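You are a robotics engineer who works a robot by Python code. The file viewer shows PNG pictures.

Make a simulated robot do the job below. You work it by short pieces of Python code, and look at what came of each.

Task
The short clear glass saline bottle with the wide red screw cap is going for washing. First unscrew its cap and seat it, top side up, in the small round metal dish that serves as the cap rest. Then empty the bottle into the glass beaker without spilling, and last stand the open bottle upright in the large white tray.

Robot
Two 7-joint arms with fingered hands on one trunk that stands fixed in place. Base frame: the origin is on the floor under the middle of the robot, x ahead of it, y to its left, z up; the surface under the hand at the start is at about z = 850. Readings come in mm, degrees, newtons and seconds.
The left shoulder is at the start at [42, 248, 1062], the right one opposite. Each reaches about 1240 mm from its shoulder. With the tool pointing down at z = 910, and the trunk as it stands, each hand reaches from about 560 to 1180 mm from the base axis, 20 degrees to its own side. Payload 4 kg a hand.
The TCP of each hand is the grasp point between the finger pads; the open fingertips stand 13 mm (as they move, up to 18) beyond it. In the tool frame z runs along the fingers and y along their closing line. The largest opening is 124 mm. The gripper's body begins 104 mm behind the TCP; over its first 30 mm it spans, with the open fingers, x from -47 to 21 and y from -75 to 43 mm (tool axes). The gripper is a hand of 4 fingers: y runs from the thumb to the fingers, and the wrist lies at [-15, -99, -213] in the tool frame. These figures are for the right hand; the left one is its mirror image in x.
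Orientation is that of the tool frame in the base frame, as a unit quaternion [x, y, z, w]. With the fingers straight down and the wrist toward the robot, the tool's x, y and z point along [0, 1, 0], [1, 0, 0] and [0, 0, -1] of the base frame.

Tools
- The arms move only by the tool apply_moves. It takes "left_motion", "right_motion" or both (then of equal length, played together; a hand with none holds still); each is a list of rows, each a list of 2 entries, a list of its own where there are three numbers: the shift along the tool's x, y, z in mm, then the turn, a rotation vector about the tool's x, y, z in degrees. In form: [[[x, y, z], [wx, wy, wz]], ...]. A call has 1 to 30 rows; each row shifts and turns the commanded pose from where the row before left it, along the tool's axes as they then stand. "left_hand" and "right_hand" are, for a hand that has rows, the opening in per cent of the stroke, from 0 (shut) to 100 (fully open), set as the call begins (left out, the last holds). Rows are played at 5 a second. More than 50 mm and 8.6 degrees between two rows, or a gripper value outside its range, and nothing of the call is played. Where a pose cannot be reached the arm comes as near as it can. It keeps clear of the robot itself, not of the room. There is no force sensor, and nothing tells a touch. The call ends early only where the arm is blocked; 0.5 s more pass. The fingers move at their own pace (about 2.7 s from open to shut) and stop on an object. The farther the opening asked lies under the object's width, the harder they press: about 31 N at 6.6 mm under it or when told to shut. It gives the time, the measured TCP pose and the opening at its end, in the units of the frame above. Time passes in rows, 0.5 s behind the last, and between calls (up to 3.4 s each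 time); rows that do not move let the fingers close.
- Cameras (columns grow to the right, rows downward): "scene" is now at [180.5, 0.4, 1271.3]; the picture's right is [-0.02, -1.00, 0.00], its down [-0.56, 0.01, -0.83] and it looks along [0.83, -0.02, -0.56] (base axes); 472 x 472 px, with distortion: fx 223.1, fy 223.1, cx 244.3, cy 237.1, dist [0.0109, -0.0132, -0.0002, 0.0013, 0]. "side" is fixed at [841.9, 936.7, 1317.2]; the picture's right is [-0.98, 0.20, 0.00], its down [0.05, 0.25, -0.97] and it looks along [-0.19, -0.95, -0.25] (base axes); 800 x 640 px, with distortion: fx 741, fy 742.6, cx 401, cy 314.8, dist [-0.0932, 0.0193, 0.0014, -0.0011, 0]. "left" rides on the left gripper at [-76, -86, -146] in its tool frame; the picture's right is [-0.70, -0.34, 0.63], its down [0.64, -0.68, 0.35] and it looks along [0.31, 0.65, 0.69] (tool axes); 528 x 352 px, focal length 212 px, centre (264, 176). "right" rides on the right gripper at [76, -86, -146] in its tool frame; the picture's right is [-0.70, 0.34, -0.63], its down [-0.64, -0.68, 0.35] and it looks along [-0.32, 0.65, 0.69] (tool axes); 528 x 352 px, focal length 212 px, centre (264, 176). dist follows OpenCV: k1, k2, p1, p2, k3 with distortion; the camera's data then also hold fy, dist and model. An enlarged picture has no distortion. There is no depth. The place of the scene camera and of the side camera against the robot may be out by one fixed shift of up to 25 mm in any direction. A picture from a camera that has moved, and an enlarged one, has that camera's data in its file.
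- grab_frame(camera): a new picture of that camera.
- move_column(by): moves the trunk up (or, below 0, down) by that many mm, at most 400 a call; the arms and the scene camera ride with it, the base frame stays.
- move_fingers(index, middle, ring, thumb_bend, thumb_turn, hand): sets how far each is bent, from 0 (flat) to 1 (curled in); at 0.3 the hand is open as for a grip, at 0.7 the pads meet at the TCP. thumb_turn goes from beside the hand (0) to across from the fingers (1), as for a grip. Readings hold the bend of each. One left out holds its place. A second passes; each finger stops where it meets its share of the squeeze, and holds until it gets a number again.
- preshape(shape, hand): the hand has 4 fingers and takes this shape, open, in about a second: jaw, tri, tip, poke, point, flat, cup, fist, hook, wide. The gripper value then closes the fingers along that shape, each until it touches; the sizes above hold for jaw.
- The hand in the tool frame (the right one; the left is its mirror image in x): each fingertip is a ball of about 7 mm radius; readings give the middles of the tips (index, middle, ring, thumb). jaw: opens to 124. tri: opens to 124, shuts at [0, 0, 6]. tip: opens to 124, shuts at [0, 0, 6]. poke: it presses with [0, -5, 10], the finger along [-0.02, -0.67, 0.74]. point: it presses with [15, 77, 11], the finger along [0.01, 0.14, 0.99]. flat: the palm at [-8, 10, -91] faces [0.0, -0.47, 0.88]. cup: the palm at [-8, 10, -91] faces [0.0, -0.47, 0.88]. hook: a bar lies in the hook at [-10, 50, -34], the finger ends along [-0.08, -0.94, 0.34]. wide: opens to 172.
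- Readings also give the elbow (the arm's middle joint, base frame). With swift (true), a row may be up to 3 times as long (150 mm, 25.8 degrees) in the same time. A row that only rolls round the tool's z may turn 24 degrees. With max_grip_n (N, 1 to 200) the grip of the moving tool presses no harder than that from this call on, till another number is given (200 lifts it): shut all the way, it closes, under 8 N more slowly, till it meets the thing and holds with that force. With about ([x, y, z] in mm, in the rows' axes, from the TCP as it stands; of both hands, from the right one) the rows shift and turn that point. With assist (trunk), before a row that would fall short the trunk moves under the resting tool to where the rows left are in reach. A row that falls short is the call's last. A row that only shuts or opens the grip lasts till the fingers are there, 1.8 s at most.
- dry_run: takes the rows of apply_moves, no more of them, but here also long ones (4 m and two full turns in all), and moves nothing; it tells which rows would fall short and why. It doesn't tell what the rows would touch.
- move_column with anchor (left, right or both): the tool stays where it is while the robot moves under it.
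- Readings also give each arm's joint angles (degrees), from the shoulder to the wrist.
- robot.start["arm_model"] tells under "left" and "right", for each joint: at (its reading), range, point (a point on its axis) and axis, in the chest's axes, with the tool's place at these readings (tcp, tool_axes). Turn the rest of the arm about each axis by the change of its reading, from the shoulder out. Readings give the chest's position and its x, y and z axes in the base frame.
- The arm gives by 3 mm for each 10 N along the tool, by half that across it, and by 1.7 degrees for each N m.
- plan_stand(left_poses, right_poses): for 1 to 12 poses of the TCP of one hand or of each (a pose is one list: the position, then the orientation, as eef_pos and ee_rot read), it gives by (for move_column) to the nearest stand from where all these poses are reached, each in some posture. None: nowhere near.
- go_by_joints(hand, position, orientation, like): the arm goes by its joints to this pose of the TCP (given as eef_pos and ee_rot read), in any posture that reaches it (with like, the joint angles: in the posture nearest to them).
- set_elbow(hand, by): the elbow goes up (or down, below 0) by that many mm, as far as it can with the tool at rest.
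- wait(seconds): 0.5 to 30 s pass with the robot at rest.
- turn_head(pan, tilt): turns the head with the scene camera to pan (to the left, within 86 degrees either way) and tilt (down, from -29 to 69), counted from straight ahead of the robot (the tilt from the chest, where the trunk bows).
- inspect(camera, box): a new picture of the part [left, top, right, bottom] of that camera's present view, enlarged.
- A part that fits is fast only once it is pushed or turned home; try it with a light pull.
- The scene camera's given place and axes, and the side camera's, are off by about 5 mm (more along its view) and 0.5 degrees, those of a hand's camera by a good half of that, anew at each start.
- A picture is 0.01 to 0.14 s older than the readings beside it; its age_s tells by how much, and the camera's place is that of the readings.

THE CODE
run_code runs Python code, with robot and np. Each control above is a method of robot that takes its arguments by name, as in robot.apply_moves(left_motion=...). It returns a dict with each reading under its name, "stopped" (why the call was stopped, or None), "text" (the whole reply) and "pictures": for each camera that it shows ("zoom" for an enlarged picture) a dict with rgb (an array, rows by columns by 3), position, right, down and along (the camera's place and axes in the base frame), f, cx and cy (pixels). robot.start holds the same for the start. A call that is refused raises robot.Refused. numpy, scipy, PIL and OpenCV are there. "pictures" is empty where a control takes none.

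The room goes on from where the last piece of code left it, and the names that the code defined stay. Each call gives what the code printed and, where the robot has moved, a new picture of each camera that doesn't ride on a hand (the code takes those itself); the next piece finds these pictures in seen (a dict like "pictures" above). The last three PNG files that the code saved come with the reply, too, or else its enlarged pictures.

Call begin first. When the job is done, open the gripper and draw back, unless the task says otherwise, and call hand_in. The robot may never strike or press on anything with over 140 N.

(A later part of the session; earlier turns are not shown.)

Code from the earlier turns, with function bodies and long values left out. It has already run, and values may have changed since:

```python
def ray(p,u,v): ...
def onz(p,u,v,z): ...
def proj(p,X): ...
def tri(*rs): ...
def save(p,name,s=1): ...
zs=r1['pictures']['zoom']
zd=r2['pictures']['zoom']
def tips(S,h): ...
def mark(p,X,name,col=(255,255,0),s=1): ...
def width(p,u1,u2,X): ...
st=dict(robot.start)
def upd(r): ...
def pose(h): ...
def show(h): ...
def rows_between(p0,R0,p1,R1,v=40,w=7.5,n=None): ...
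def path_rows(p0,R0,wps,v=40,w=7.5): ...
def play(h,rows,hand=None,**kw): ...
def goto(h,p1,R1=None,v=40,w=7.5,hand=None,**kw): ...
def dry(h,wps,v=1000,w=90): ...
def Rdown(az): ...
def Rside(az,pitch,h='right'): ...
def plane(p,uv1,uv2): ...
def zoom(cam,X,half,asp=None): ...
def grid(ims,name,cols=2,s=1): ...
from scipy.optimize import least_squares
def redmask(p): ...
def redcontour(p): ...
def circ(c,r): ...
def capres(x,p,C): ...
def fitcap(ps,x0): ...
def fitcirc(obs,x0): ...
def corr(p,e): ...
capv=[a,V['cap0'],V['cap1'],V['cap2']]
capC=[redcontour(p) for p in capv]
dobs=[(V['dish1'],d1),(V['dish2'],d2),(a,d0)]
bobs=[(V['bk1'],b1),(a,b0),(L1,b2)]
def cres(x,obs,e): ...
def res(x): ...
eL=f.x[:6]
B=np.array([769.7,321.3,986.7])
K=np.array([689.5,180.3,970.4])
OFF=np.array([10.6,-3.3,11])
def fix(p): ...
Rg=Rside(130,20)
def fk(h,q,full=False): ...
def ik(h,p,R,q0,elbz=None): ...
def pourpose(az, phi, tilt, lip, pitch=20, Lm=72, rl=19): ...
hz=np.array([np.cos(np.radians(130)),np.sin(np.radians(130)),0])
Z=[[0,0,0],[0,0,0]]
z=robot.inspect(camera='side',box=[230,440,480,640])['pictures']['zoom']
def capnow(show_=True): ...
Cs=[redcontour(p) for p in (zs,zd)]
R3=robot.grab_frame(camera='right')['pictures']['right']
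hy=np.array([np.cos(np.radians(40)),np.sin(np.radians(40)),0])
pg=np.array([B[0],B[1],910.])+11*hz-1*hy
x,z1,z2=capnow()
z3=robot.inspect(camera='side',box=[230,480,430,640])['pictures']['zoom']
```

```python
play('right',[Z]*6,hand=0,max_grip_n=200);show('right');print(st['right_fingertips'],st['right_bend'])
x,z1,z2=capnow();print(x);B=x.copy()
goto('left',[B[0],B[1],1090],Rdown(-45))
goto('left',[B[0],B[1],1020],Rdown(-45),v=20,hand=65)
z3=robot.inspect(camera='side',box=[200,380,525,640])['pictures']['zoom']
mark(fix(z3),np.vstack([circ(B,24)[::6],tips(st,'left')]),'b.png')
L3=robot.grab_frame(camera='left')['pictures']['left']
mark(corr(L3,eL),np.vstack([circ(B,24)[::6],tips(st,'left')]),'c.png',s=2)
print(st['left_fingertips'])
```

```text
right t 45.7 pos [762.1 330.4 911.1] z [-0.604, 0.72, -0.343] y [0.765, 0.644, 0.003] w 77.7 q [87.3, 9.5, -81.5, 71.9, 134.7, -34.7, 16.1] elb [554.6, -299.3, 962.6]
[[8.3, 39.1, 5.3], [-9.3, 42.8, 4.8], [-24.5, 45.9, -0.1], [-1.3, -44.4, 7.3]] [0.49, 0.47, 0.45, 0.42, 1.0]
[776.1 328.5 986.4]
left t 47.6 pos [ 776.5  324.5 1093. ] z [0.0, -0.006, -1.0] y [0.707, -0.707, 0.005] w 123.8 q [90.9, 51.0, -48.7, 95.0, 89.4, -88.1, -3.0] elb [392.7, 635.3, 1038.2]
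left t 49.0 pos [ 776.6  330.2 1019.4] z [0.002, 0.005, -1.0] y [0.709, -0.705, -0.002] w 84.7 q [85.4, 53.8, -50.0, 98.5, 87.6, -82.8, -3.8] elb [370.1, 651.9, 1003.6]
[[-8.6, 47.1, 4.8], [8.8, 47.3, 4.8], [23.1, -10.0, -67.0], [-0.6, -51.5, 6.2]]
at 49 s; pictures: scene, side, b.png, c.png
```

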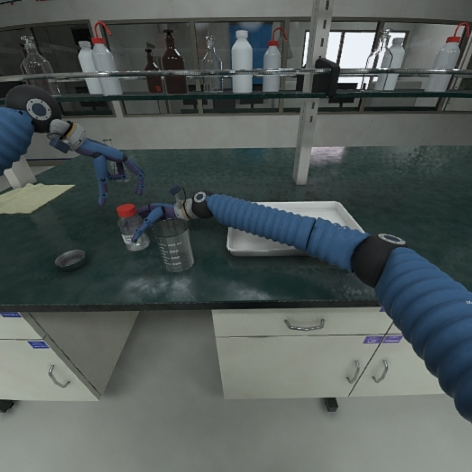

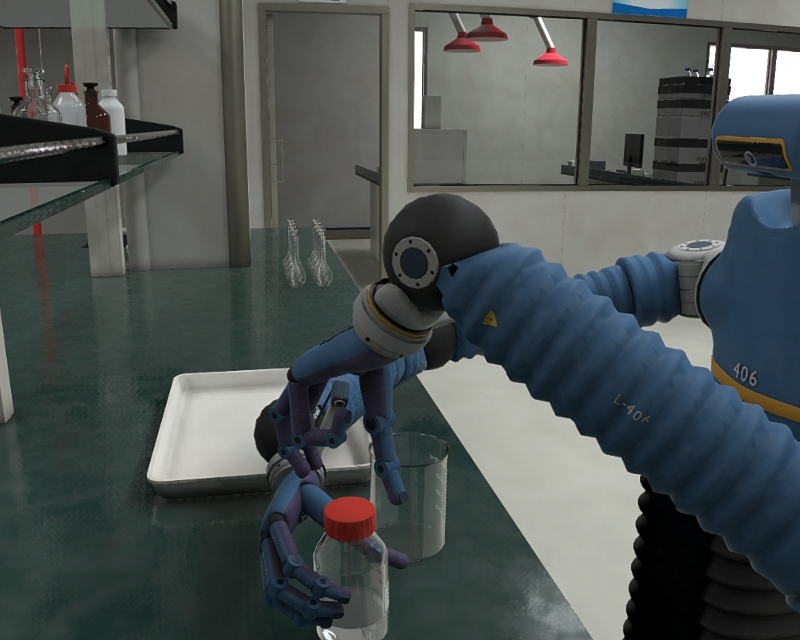

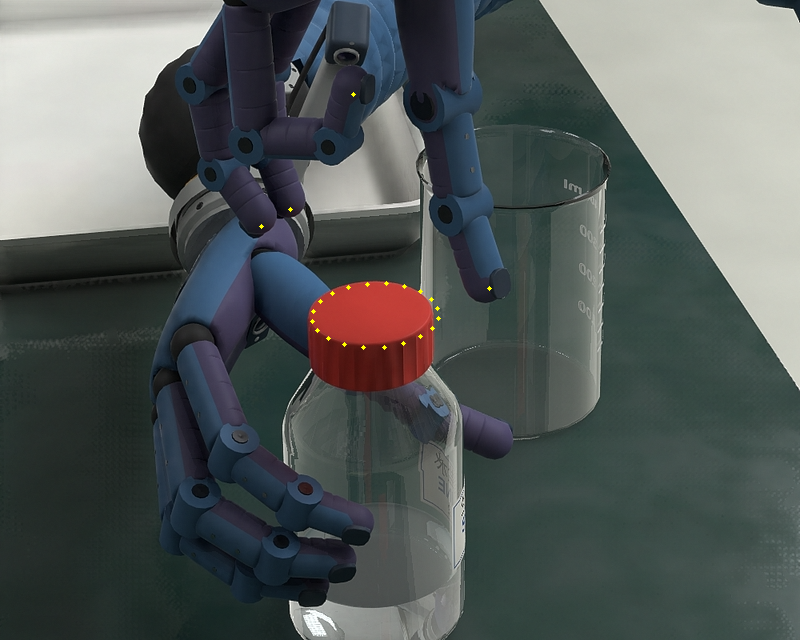

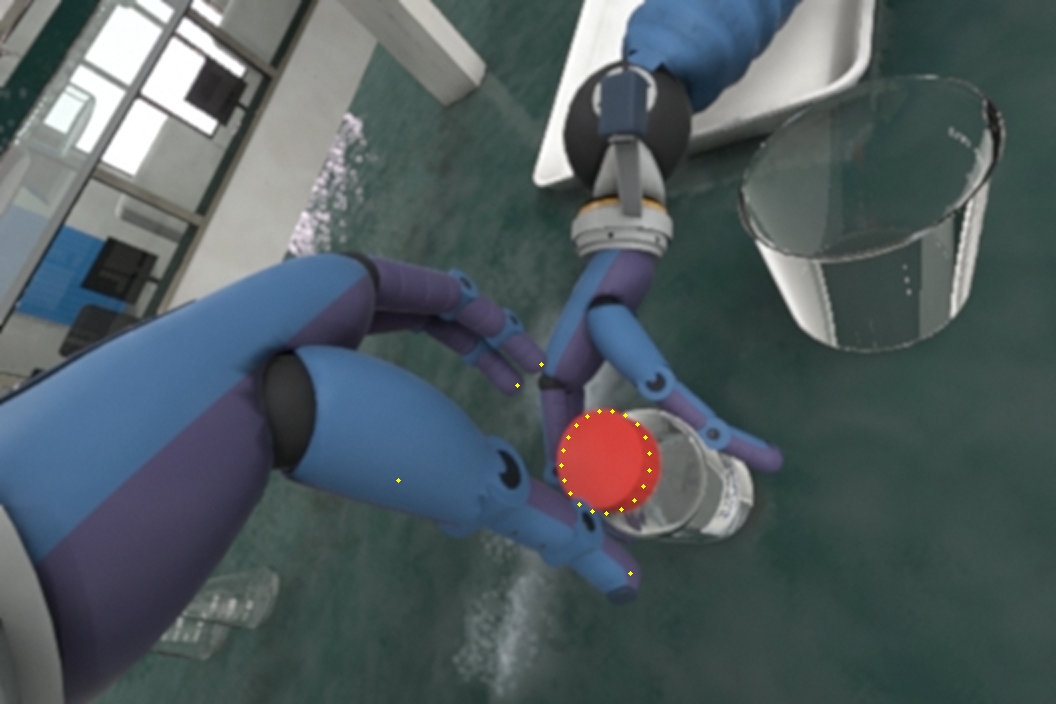

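```python
cv=[]
for az in (30,-45,-120):
    goto('left',[B[0],B[1],1020],Rdown(az),w=8)
    cv.append(zoom('left',B-[0,0,10],45))
cC=[redcontour(p) for p in cv]
for p,C in zip(cv,cC):
    f=least_squares(lambda x:capres(np.array([x[0],x[1],986.5,23.9,19.2]),corr(p,eL),C),B[:2],loss='soft_l1',f_scale=.2);print(f.x,np.std(f.fun))
def res(x):
    e=x[:6]
    return np.concatenate([*[capres(x[6:11],corr(p,e),C)*.5 for p,C in zip(capv,capC)],cres(x[11:15],dobs,e),cres(x[15:19],bobs,e),e[:3]/3*.7,e[3:]/.3*.7,
      *[capres(np.array([x[19],x[20],*x[8:11]]),corr(p,e),C)*.5 for p,C in zip(cv,cC)]])
f=least_squares(res,[*eL,769.7,321.3,986.7,24,19,692,483,868,37,*K,46,*B[:2]],loss='soft_l1',f_scale=.4);print(np.round(f.x,2).tolist(),np.std(f.fun))
grid(cv,'a.png')
z3=robot.inspect(camera='side',box=[230,480,430,640])['pictures']['zoom']
mark(fix(z3),np.vstack([circ(B,24)[::6],circ(B-[0,0,50],35)[::4],circ(B-[0,0,125],35)[::4]]),'b.png')
z2=zoom('scene',B-OFF-[0,0,60],40)
mark(fix(z2),np.vstack([circ(B,24)[::6],circ(B-[0,0,50],35)[::4],circ(B-[0,0,132],35)[::4]]),'c.png',s=2)
```

```text
left t 51.5 pos [ 775.8  327.7 1019. ] z [0.004, -0.005, -1.0] y [0.867, 0.498, 0.001] w 81.7 q [90.5, 49.7, -58.0, 106.5, 52.7, -107.5, 70.5] elb [400.3, 625.0, 1031.4]
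left t 54.0 pos [ 776.9  328.7 1019.7] z [0.001, 0.003, -1.0] y [0.704, -0.71, -0.001] w 81.7 q [84.7, 53.5, -49.7, 98.4, 87.6, -82.7, -4.2] elb [369.5, 650.6, 1005.5]
left t 56.4 pos [ 774.   327.2 1021.9] z [-0.01, -0.006, -1.0] y [-0.499, -0.867, 0.01] w 81.7 q [91.8, 43.9, -56.6, 77.8, 118.4, -111.2, -73.4] elb [437.2, 587.9, 1032.3]
[775.5 330.8] 0.8341228841715114
[777.3 328.3] 0.6601920420578864
[776.8 325.8] 1.0707051468835913
[-2.1, -0.16, 1.94, -0.06, 0.35, 0.48, 768.6, 320.99, 987.54, 23.62, 19.76, 691.7, 483.43, 869.4, 37.16, 689.25, 179.56, 969.44, 46.05, 775.66, 327.98] 0.425026323439677
at 56 s; pictures: scene, side, a.png, b.png, c.png
```

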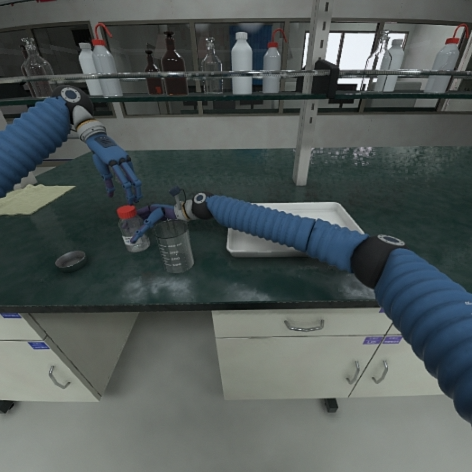

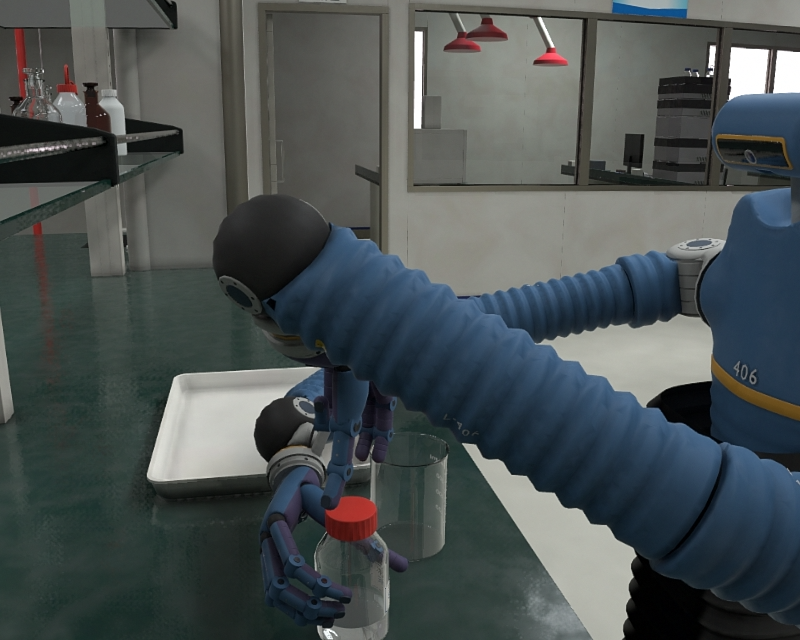

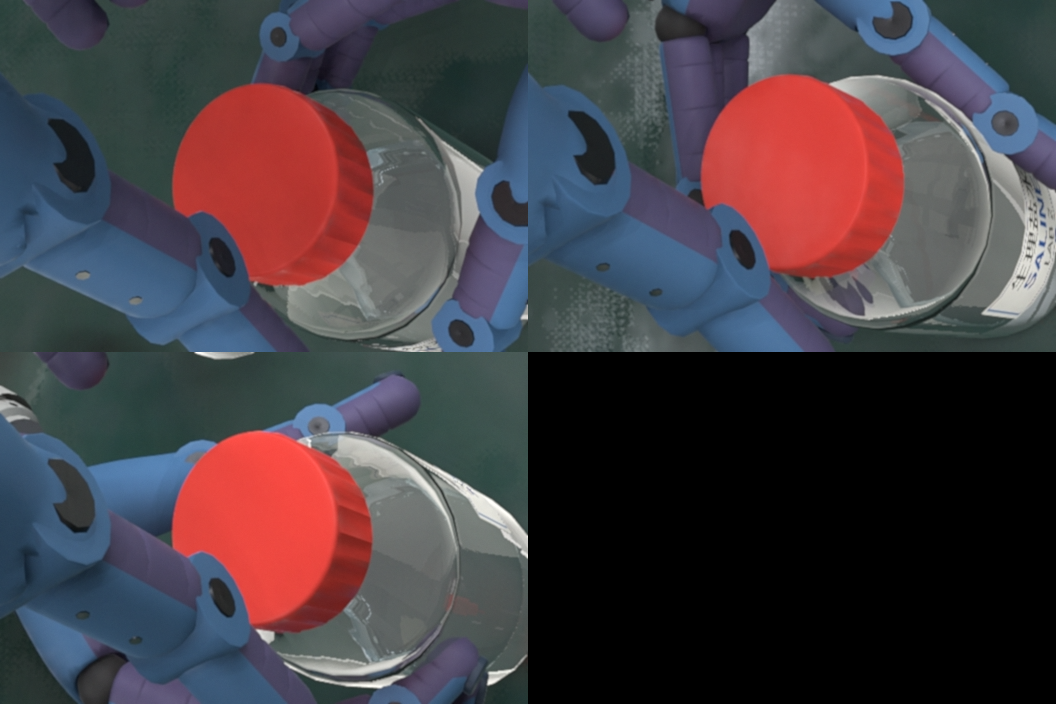

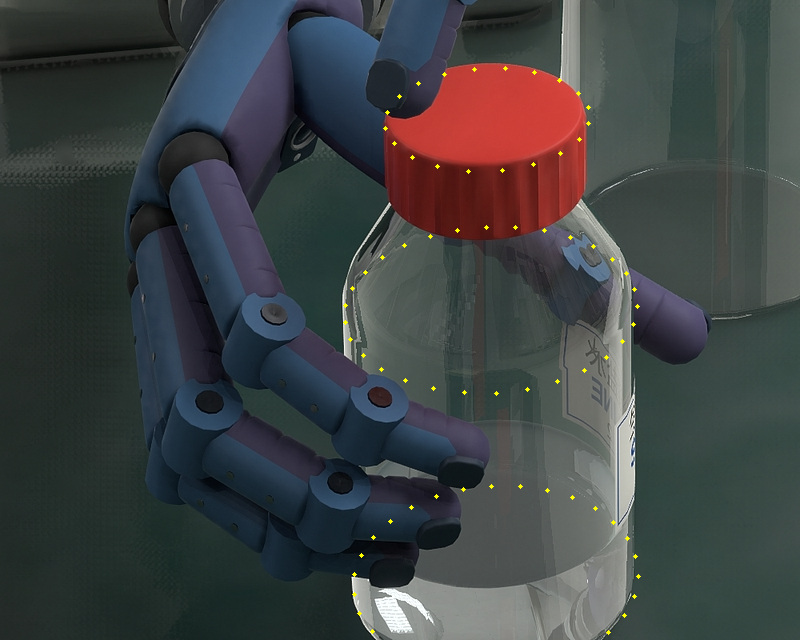

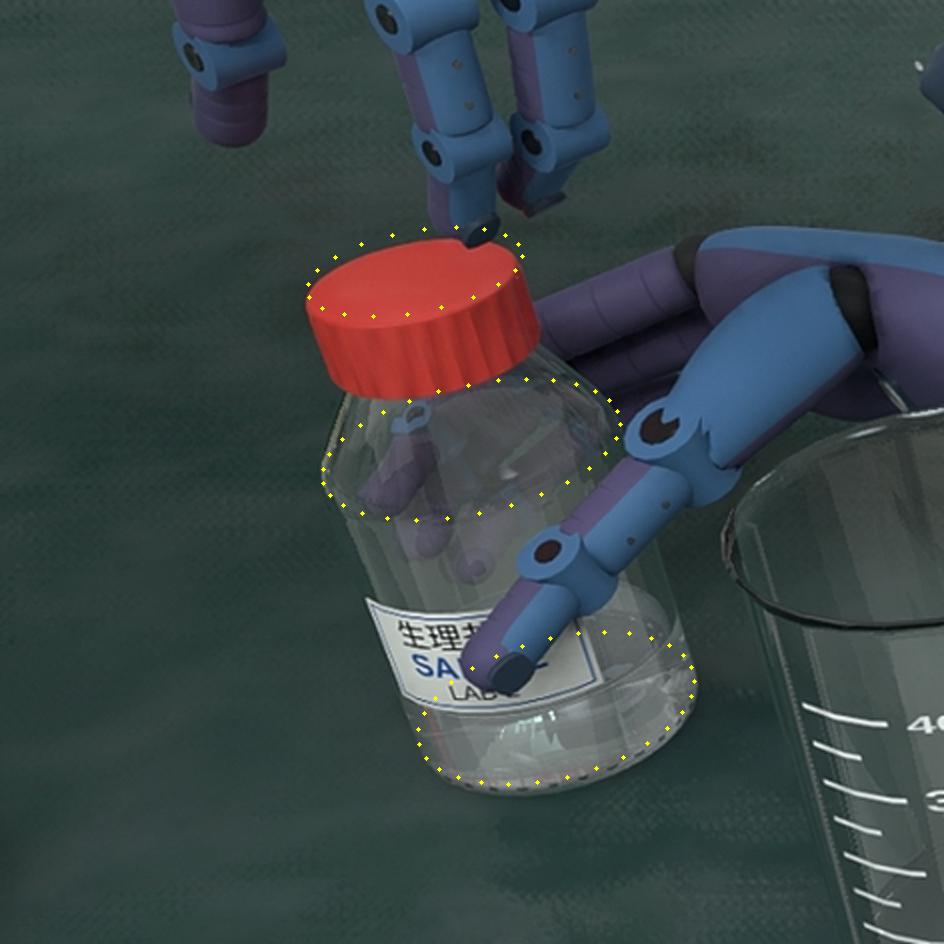

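```python
eL=f.x[:6];B=np.array([775.8,328.2,987.]);D=np.array([692,483.5,869.]);K=np.array([689.3,179.8,970.])
play('left',[Z]*2);show('left')
def goto(h,p1,R1=None,v=40,w=7.5,hand=None,settle=2,**kw):
    p0,R0=pose(h)
    if R1 is None:R1=R0
    r=play(h,path_rows(p0,R0,[(p1,R1)],v,w)+[Z]*settle,hand,**kw);show(h);return r
upd(robot.set_elbow(hand='left',by=80));show('left')
goto('left',[B[0],B[1],1020],Rdown(-105),hand=58)
goto('left',[B[0],B[1],983],Rdown(-105),v=10)
print(tips(st,'left'))
play('left',[Z]*10,hand=0,max_grip_n=6);show('left');print(st['left_fingertips'],st['left_bend']);show('right')
def look(n='a.png'):
    z3=robot.inspect(camera='side',box=[270,450,430,578])['pictures']['zoom']
    z2=robot.inspect(camera='scene',box=[88,180,168,260])['pictures']['zoom']
    zl=robot.inspect(camera='left',box=[200,130,410,270])['pictures']['zoom']
    zr=robot.inspect(camera='right',box=[120,110,330,250])['pictures']['zoom']
    G=np.zeros((992,1328,3),np.uint8);G[:640,:800]=z3['rgb'];G[:472,800:1272]=z2['rgb'];G[640:,:528]=zl['rgb'];G[640:,528:1056]=zr['rgb']
    save(G,n);return z3,z2,zl,zr
lk0=look()
```

```text
left t 56.9 pos [ 774.2  327.1 1022.1] z [-0.007, -0.002, -1.0] y [-0.497, -0.868, 0.005] w 81.7 q [91.9, 43.9, -56.5, 77.8, 118.3, -111.1, -73.3] elb [437.2, 587.9, 1032.3]
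left t 58.3 pos [ 773.9  326.9 1021.9] z [-0.004, -0.001, -1.0] y [-0.497, -0.868, 0.003] w 81.7 q [107.2, 47.8, -81.0, 77.9, 130.0, -101.8, -79.7] elb [415.2, 609.9, 1112.6]
left t 59.7 pos [ 777.1  328.8 1019.9] z [-0.002, 0.0, -1.0] y [-0.26, -0.966, 0.0] w 69.6 q [106.8, 50.7, -80.5, 81.4, 127.6, -93.0, -67.7] elb [395.9, 626.7, 1107.7]
left t 61.0 pos [775.5 328.8 982.2] z [-0.002, 0.0, -1.0] y [-0.26, -0.966, 0.0] w 69.6 q [103.8, 51.5, -80.9, 83.0, 126.4, -90.5, -69.0] elb [393.2, 631.9, 1094.1]
[[ 756.2  288.5  977.8]
 [ 772.9  284.6  977.6]
 [ 801.4  332.4 1049.2]
 [ 786.2  369.3  977.1]]
left t 64.4 pos [775.4 328.6 982.2] z [-0.002, 0.0, -1.0] y [-0.26, -0.966, 0.0] w 48.2 q [103.8, 51.5, -80.9, 83.0, 126.4, -90.5, -69.0] elb [392.0, 633.3, 1095.2]
[[-7.1, 26.3, 5.3], [8.2, 27.2, 4.9], [23.4, -5.7, -79.5], [-0.2, -34.6, 5.5]] [0.58, 0.57, 1.0, 0.52, 1.0]
right t 64.4 pos [762.2 330.6 910.5] z [-0.601, 0.722, -0.342] y [0.767, 0.642, 0.009] w 76.9 q [87.6, 9.5, -81.8, 72.1, 135.3, -34.3, 15.7] elb [549.7, -296.5, 961.0]
at 64 s; pictures: scene, side, a.png
```

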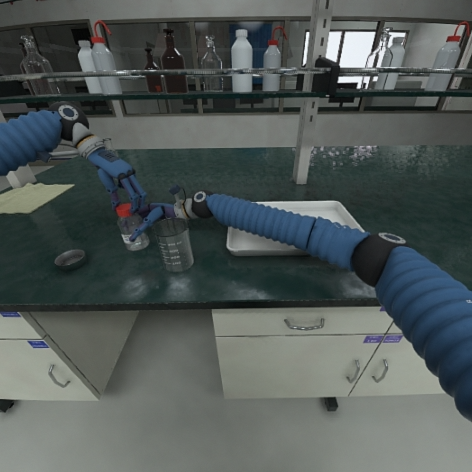

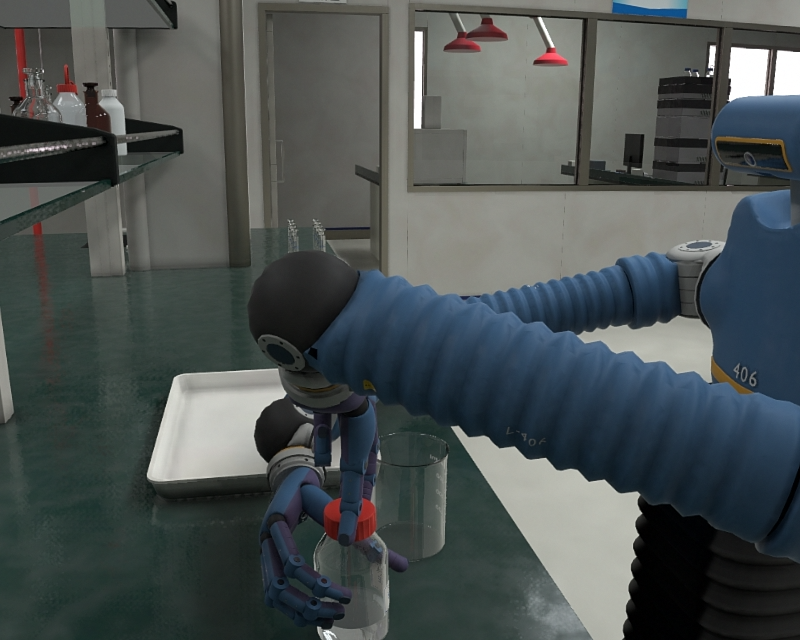

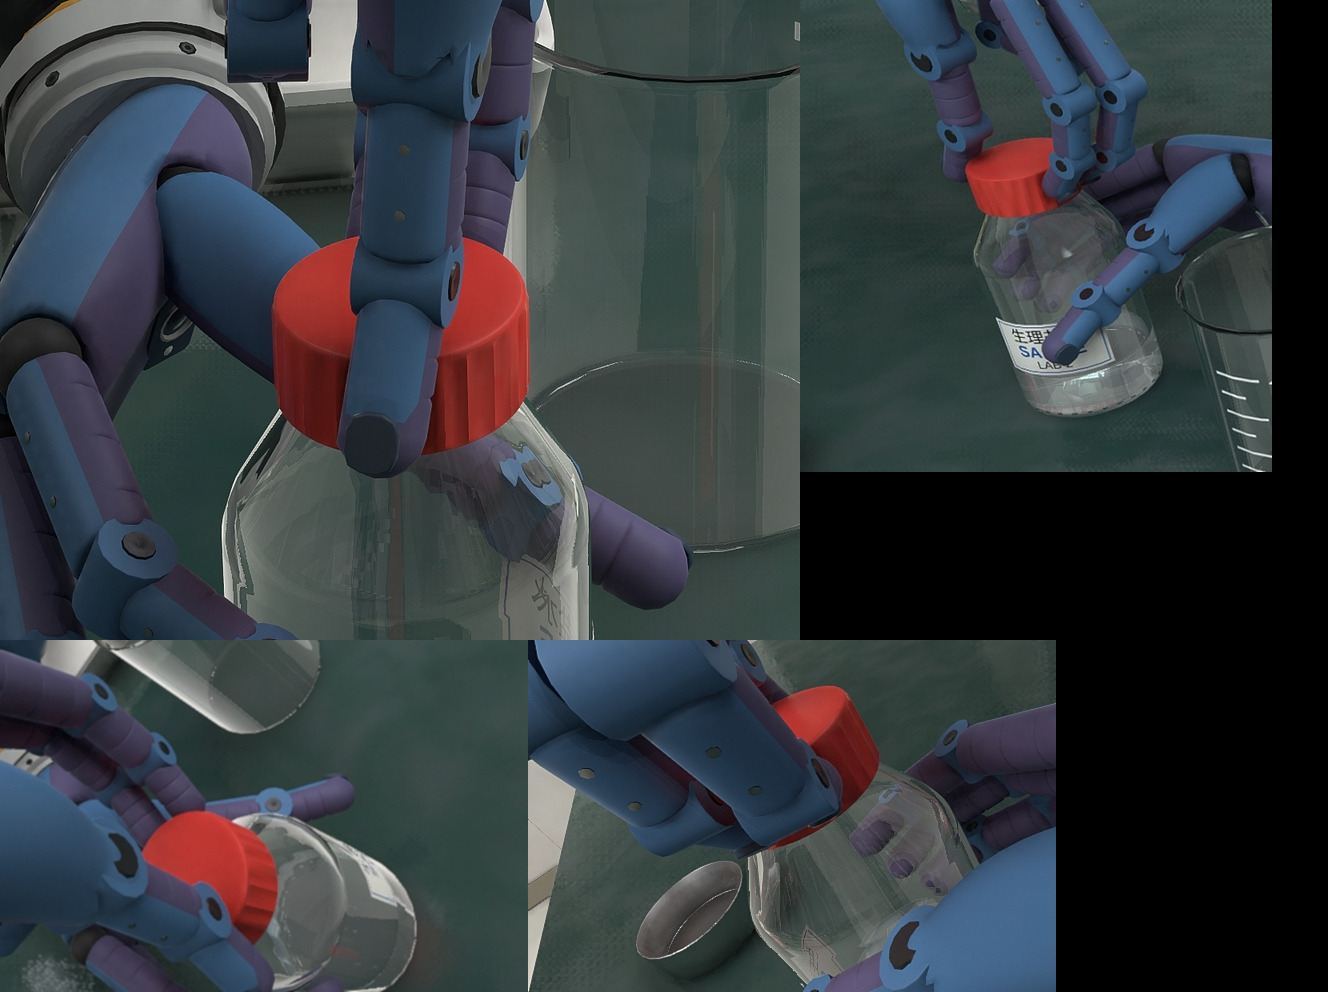

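```python
play('left',[Z]*5,hand=0,max_grip_n=200);show('left');print(st['left_fingertips'],st['left_bend'])
lk1=look('a.png')
play('left',[[[0,0,-0.04],[0,0,-4]]]*10+[Z]*2,about=[0,-1,0]);show('left');show('right');print(st['left_fingertips'],st['left_bend'])
lk2=look('b.png')
```

```text
left t 65.5 pos [775.1 329.5 983.5] z [0.001, 0.004, -1.0] y [-0.26, -0.966, -0.004] w 44.0 q [103.9, 51.5, -81.0, 83.0, 126.2, -90.6, -69.0] elb [393.2, 632.4, 1094.4]
[[-8.2, 25.5, 4.7], [10.4, 27.0, 4.8], [23.4, -5.7, -79.5], [0.2, -31.6, 6.9]] [0.58, 0.57, 1.0, 0.54, 1.0]
left t 68.2 pos [777.1 329.6 984.6] z [-0.003, 0.003, -1.0] y [0.42, -0.908, -0.004] w 42.8 q [108.1, 58.3, -85.8, 94.1, 113.3, -69.0, -30.3] elb [343.2, 668.4, 1105.2]
right t 68.2 pos [761.9 330.8 910.9] z [-0.604, 0.72, -0.342] y [0.764, 0.645, 0.009] w 76.9 q [88.0, 9.5, -81.9, 72.1, 135.2, -34.4, 16.0] elb [553.5, -299.1, 960.7]
[[-7.3, 24.8, 5.2], [9.1, 26.1, 4.5], [23.4, -5.7, -79.5], [-4.1, -31.6, 7.8]] [0.58, 0.58, 1.0, 0.54, 0.98]
at 68 s; pictures: scene, side, a.png, b.png
```

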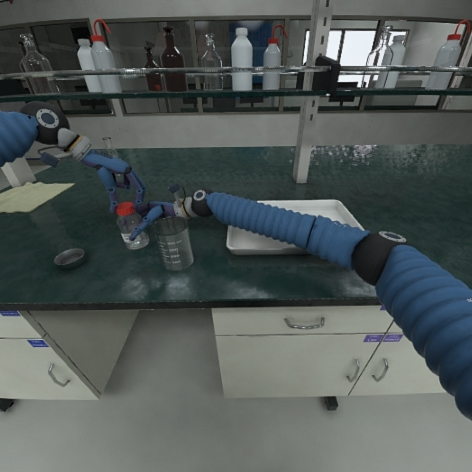

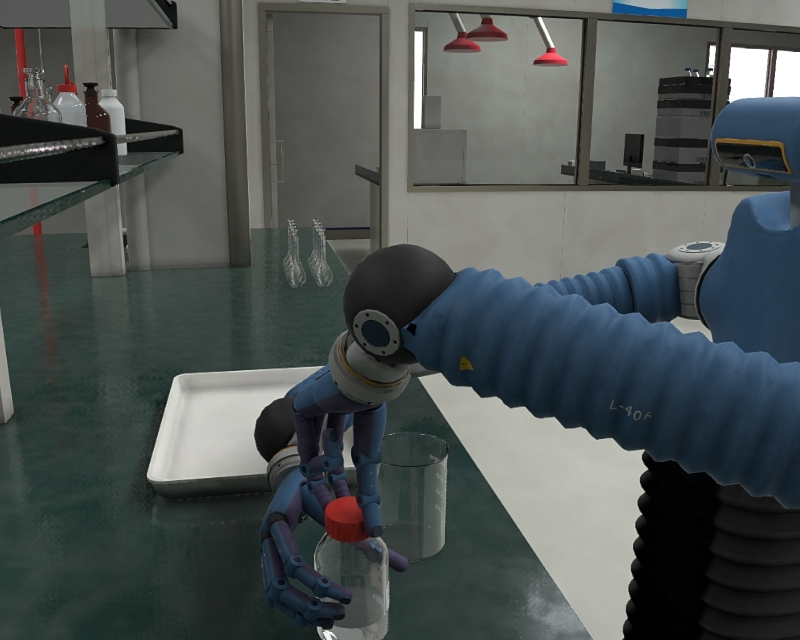

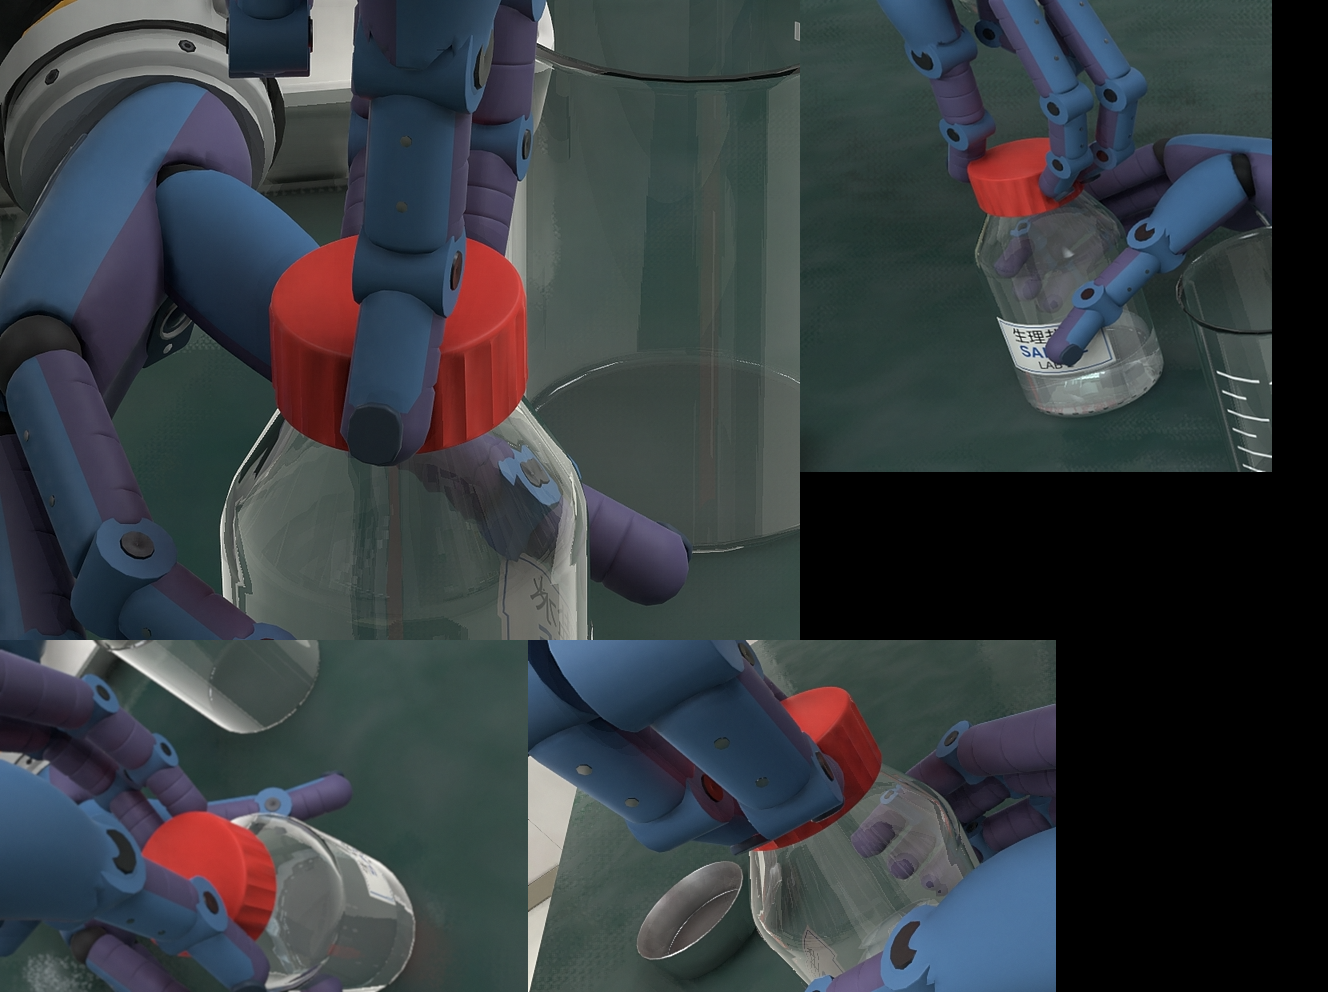

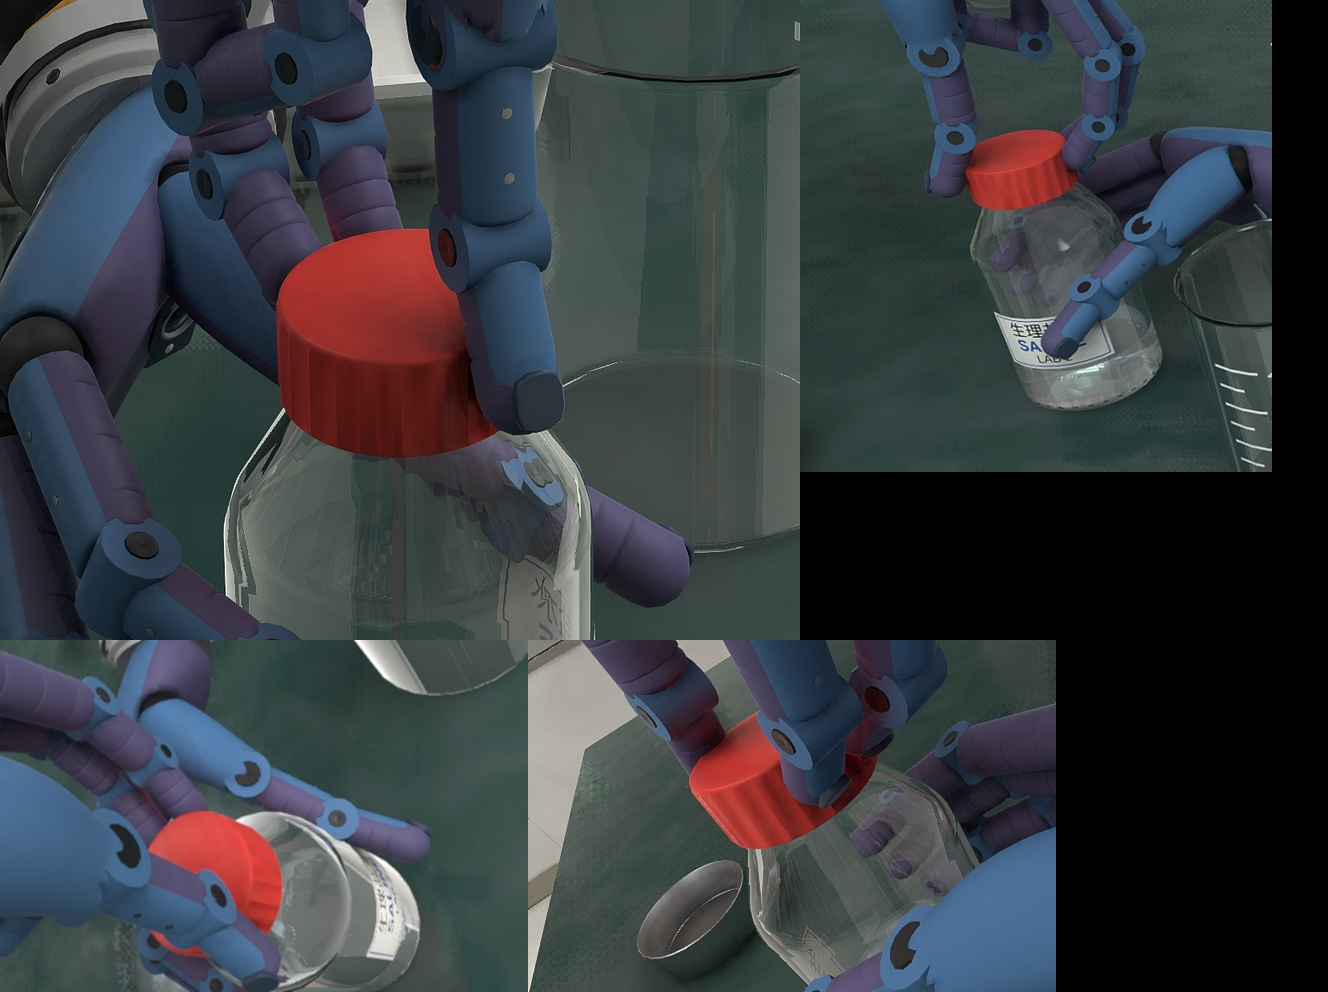

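```python
play('left',[Z]*4,hand=0,max_grip_n=15);print(st['left_gripper_width'],st['left_fingertips'])
play('left',[[[0,0,-0.04],[0,0,-5]]]*17+[Z]*2,about=[0,-1,0]);show('left');show('right');print(st['left_fingertips'],st['left_bend'])
lk3=look('a.png')
```

```text
43.4 [[-9.1, 24.7, 5.1], [8.5, 25.5, 4.4], [23.4, -5.7, -79.5], [0.2, -35.1, 6.4]]
left t 73.7 pos [776.7 329.  985.3] z [-0.001, -0.002, -1.0] y [0.939, 0.344, -0.002] w 43.9 q [118.9, 56.0, -98.1, 107.7, 67.6, -82.6, 72.6] elb [349.1, 658.6, 1157.9]
right t 73.7 pos [762.  330.5 910.7] z [-0.603, 0.721, -0.341] y [0.766, 0.643, 0.007] w 79.0 q [88.3, 9.5, -82.1, 72.1, 135.6, -34.3, 15.7] elb [553.3, -298.8, 962.5]
[[-9.1, 24.7, 5.1], [9.1, 27.8, 4.8], [23.4, -5.7, -79.5], [0.5, -33.1, 7.1]] [0.58, 0.57, 1.0, 0.53, 1.0]
at 74 s; pictures: scene, side, a.png
```

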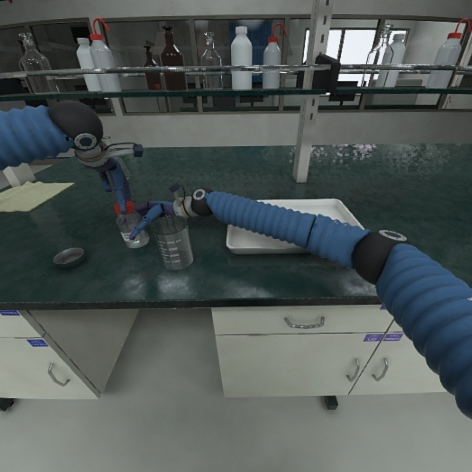

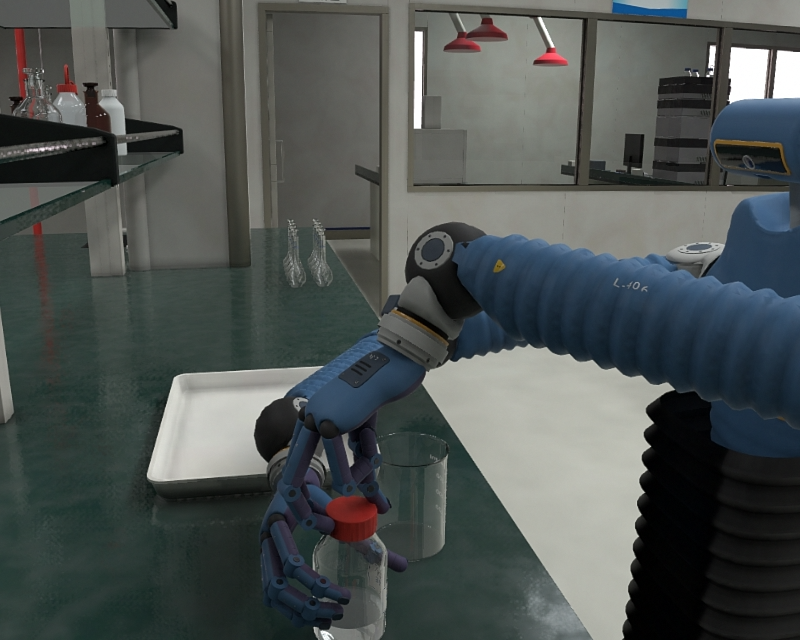

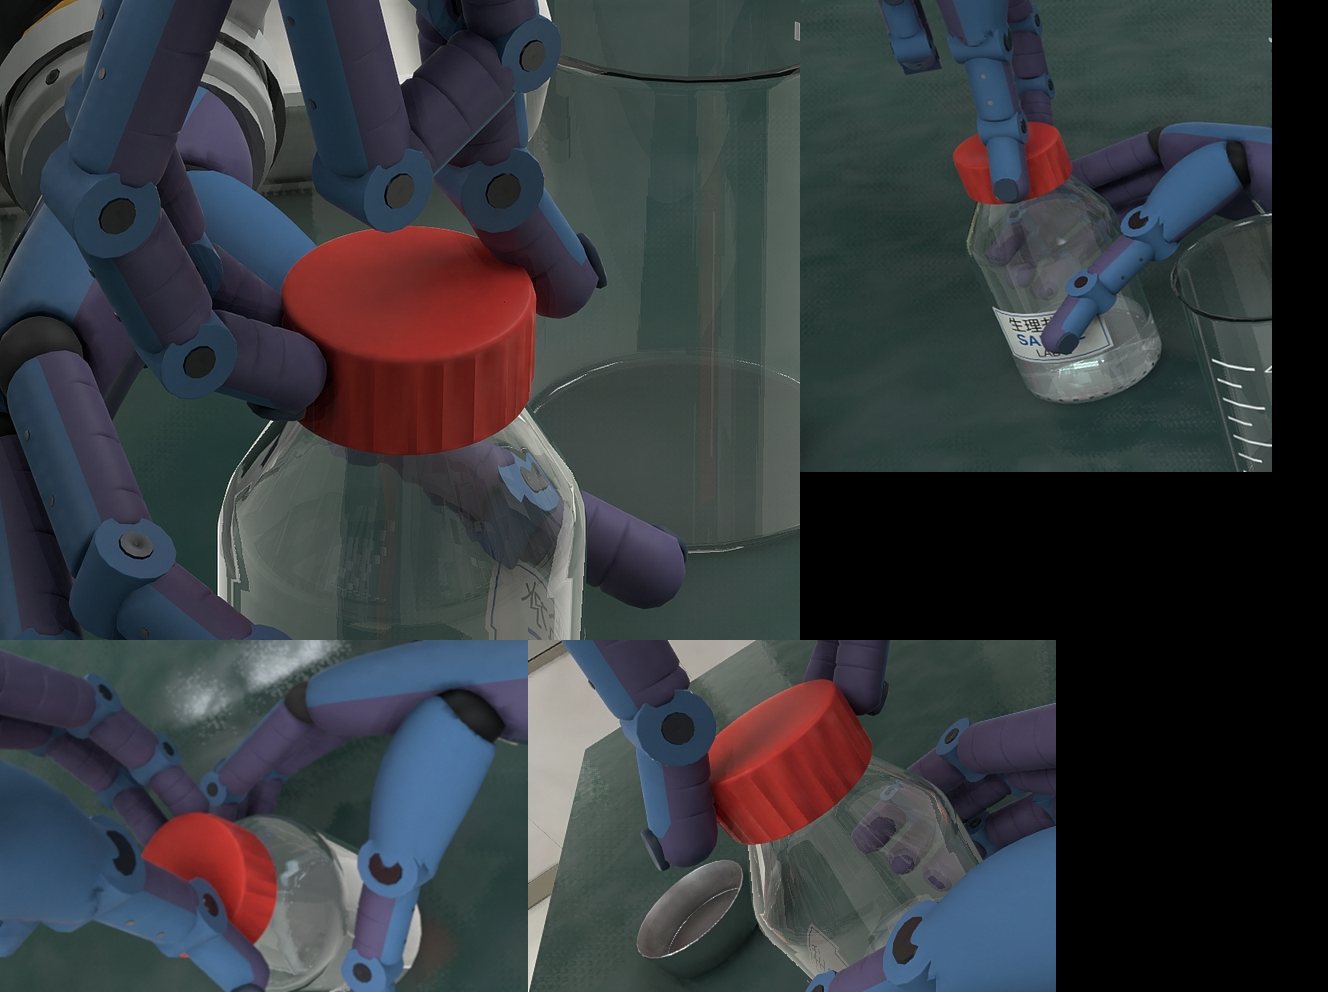

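```python
play('left',[Z]*4,hand=58);print(st['left_gripper_width'])
goto('left',[B[0],B[1],1010],Rdown(20),v=15)
x,z1,z2=capnow();print(x)
lk4=look('a.png')
```

```text
71.2
left t 76.8 pos [ 773.9  329.1 1009.9] z [0.0, 0.0, -1.0] y [0.939, 0.344, 0.0] w 71.2 q [118.6, 55.7, -96.7, 107.3, 68.3, -84.0, 71.8] elb [348.1, 657.3, 1173.7]
[777.4 330.6 987.8]
at 77 s; pictures: scene, side, a.png
```

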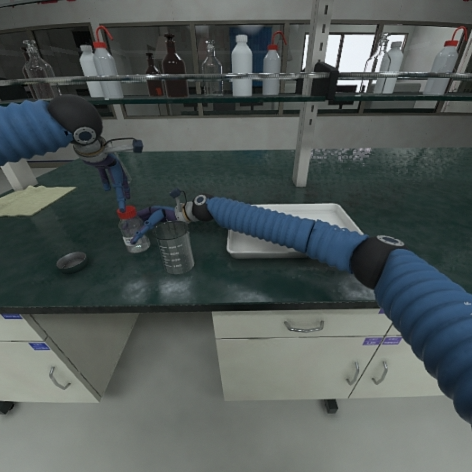

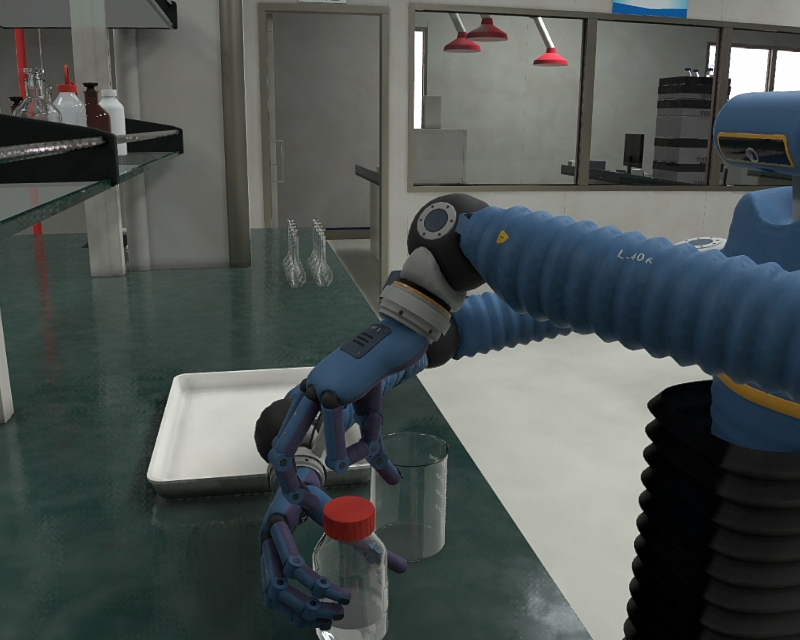

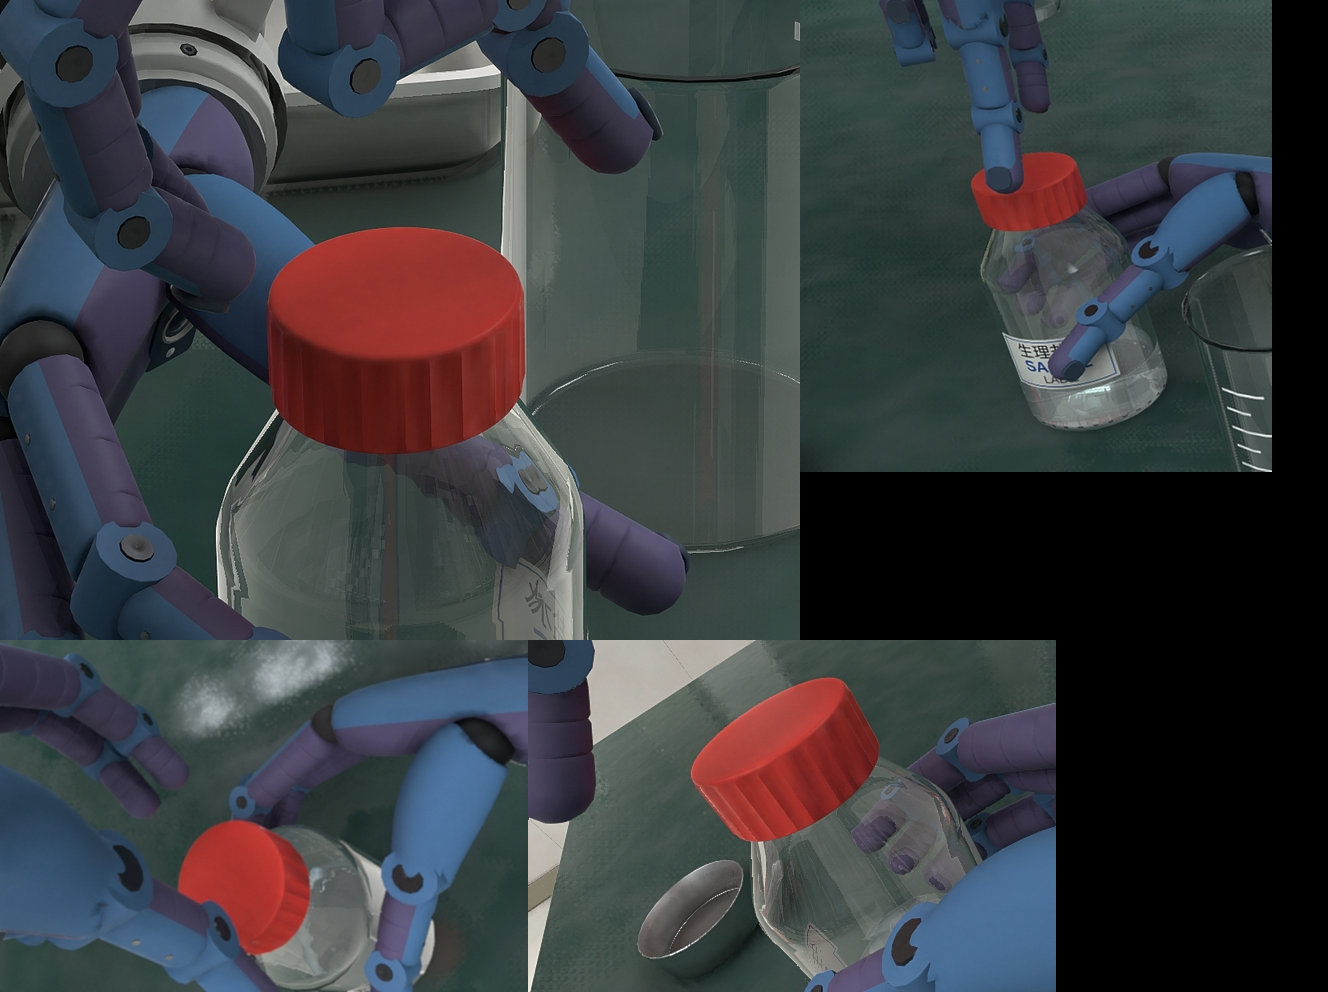

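```python
C=np.array([776.6,329.2])
def stroke(zg,az0=-110,deg=140,f=12,rise=1.5):
    goto('left',[*C,1006],Rdown(az0),w=8.5,settle=1)
    goto('left',[*C,zg],Rdown(az0),v=10)
    play('left',[Z]*6,hand=0,max_grip_n=f);print('grip',st['left_gripper_width'],st['left_fingertips'])
    n=int(deg/7)
    play('left',[[[0,0,-rise/n],[0,0,-deg/n]]]*n+[Z]*2,about=[0,-1,0]);show('left');print(st['left_fingertips'],st['right_eef_pos'])
stroke(987)
lk5=look('a.png')
```

```text
left t 80.7 pos [ 778.2  327.2 1005.7] z [0.004, -0.001, -1.0] y [-0.344, -0.939, -0.001] w 71.2 q [104.2, 49.7, -80.6, 80.4, 127.4, -94.5, -73.1] elb [402.7, 625.2, 1108.8]
left t 81.6 pos [776.9 331.4 988.7] z [-0.008, -0.001, -1.0] y [-0.341, -0.94, 0.003] w 71.2 q [102.8, 50.2, -80.5, 80.9, 127.0, -94.1, -73.4] elb [395.8, 625.7, 1100.1]
grip 43.9 [[-9.7, 27.2, 3.7], [9.8, 27.9, 4.6], [24.8, -8.0, -79.3], [1.7, -30.3, 7.0]]
left t 88.9 pos [779.3 331.5 990.9] z [0.001, -0.003, -1.0] y [0.864, 0.504, -0.001] w 43.6 q [117.5, 54.2, -97.2, 106.7, 66.0, -89.0, 81.5] elb [358.5, 651.5, 1165.2]
[[-8.9, 25.0, 4.2], [9.3, 27.6, 4.3], [24.2, -5.5, -80.6], [-0.3, -31.0, 6.7]] [761.9, 331.6, 910.9]
at 89 s; pictures: scene, side, a.png
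```

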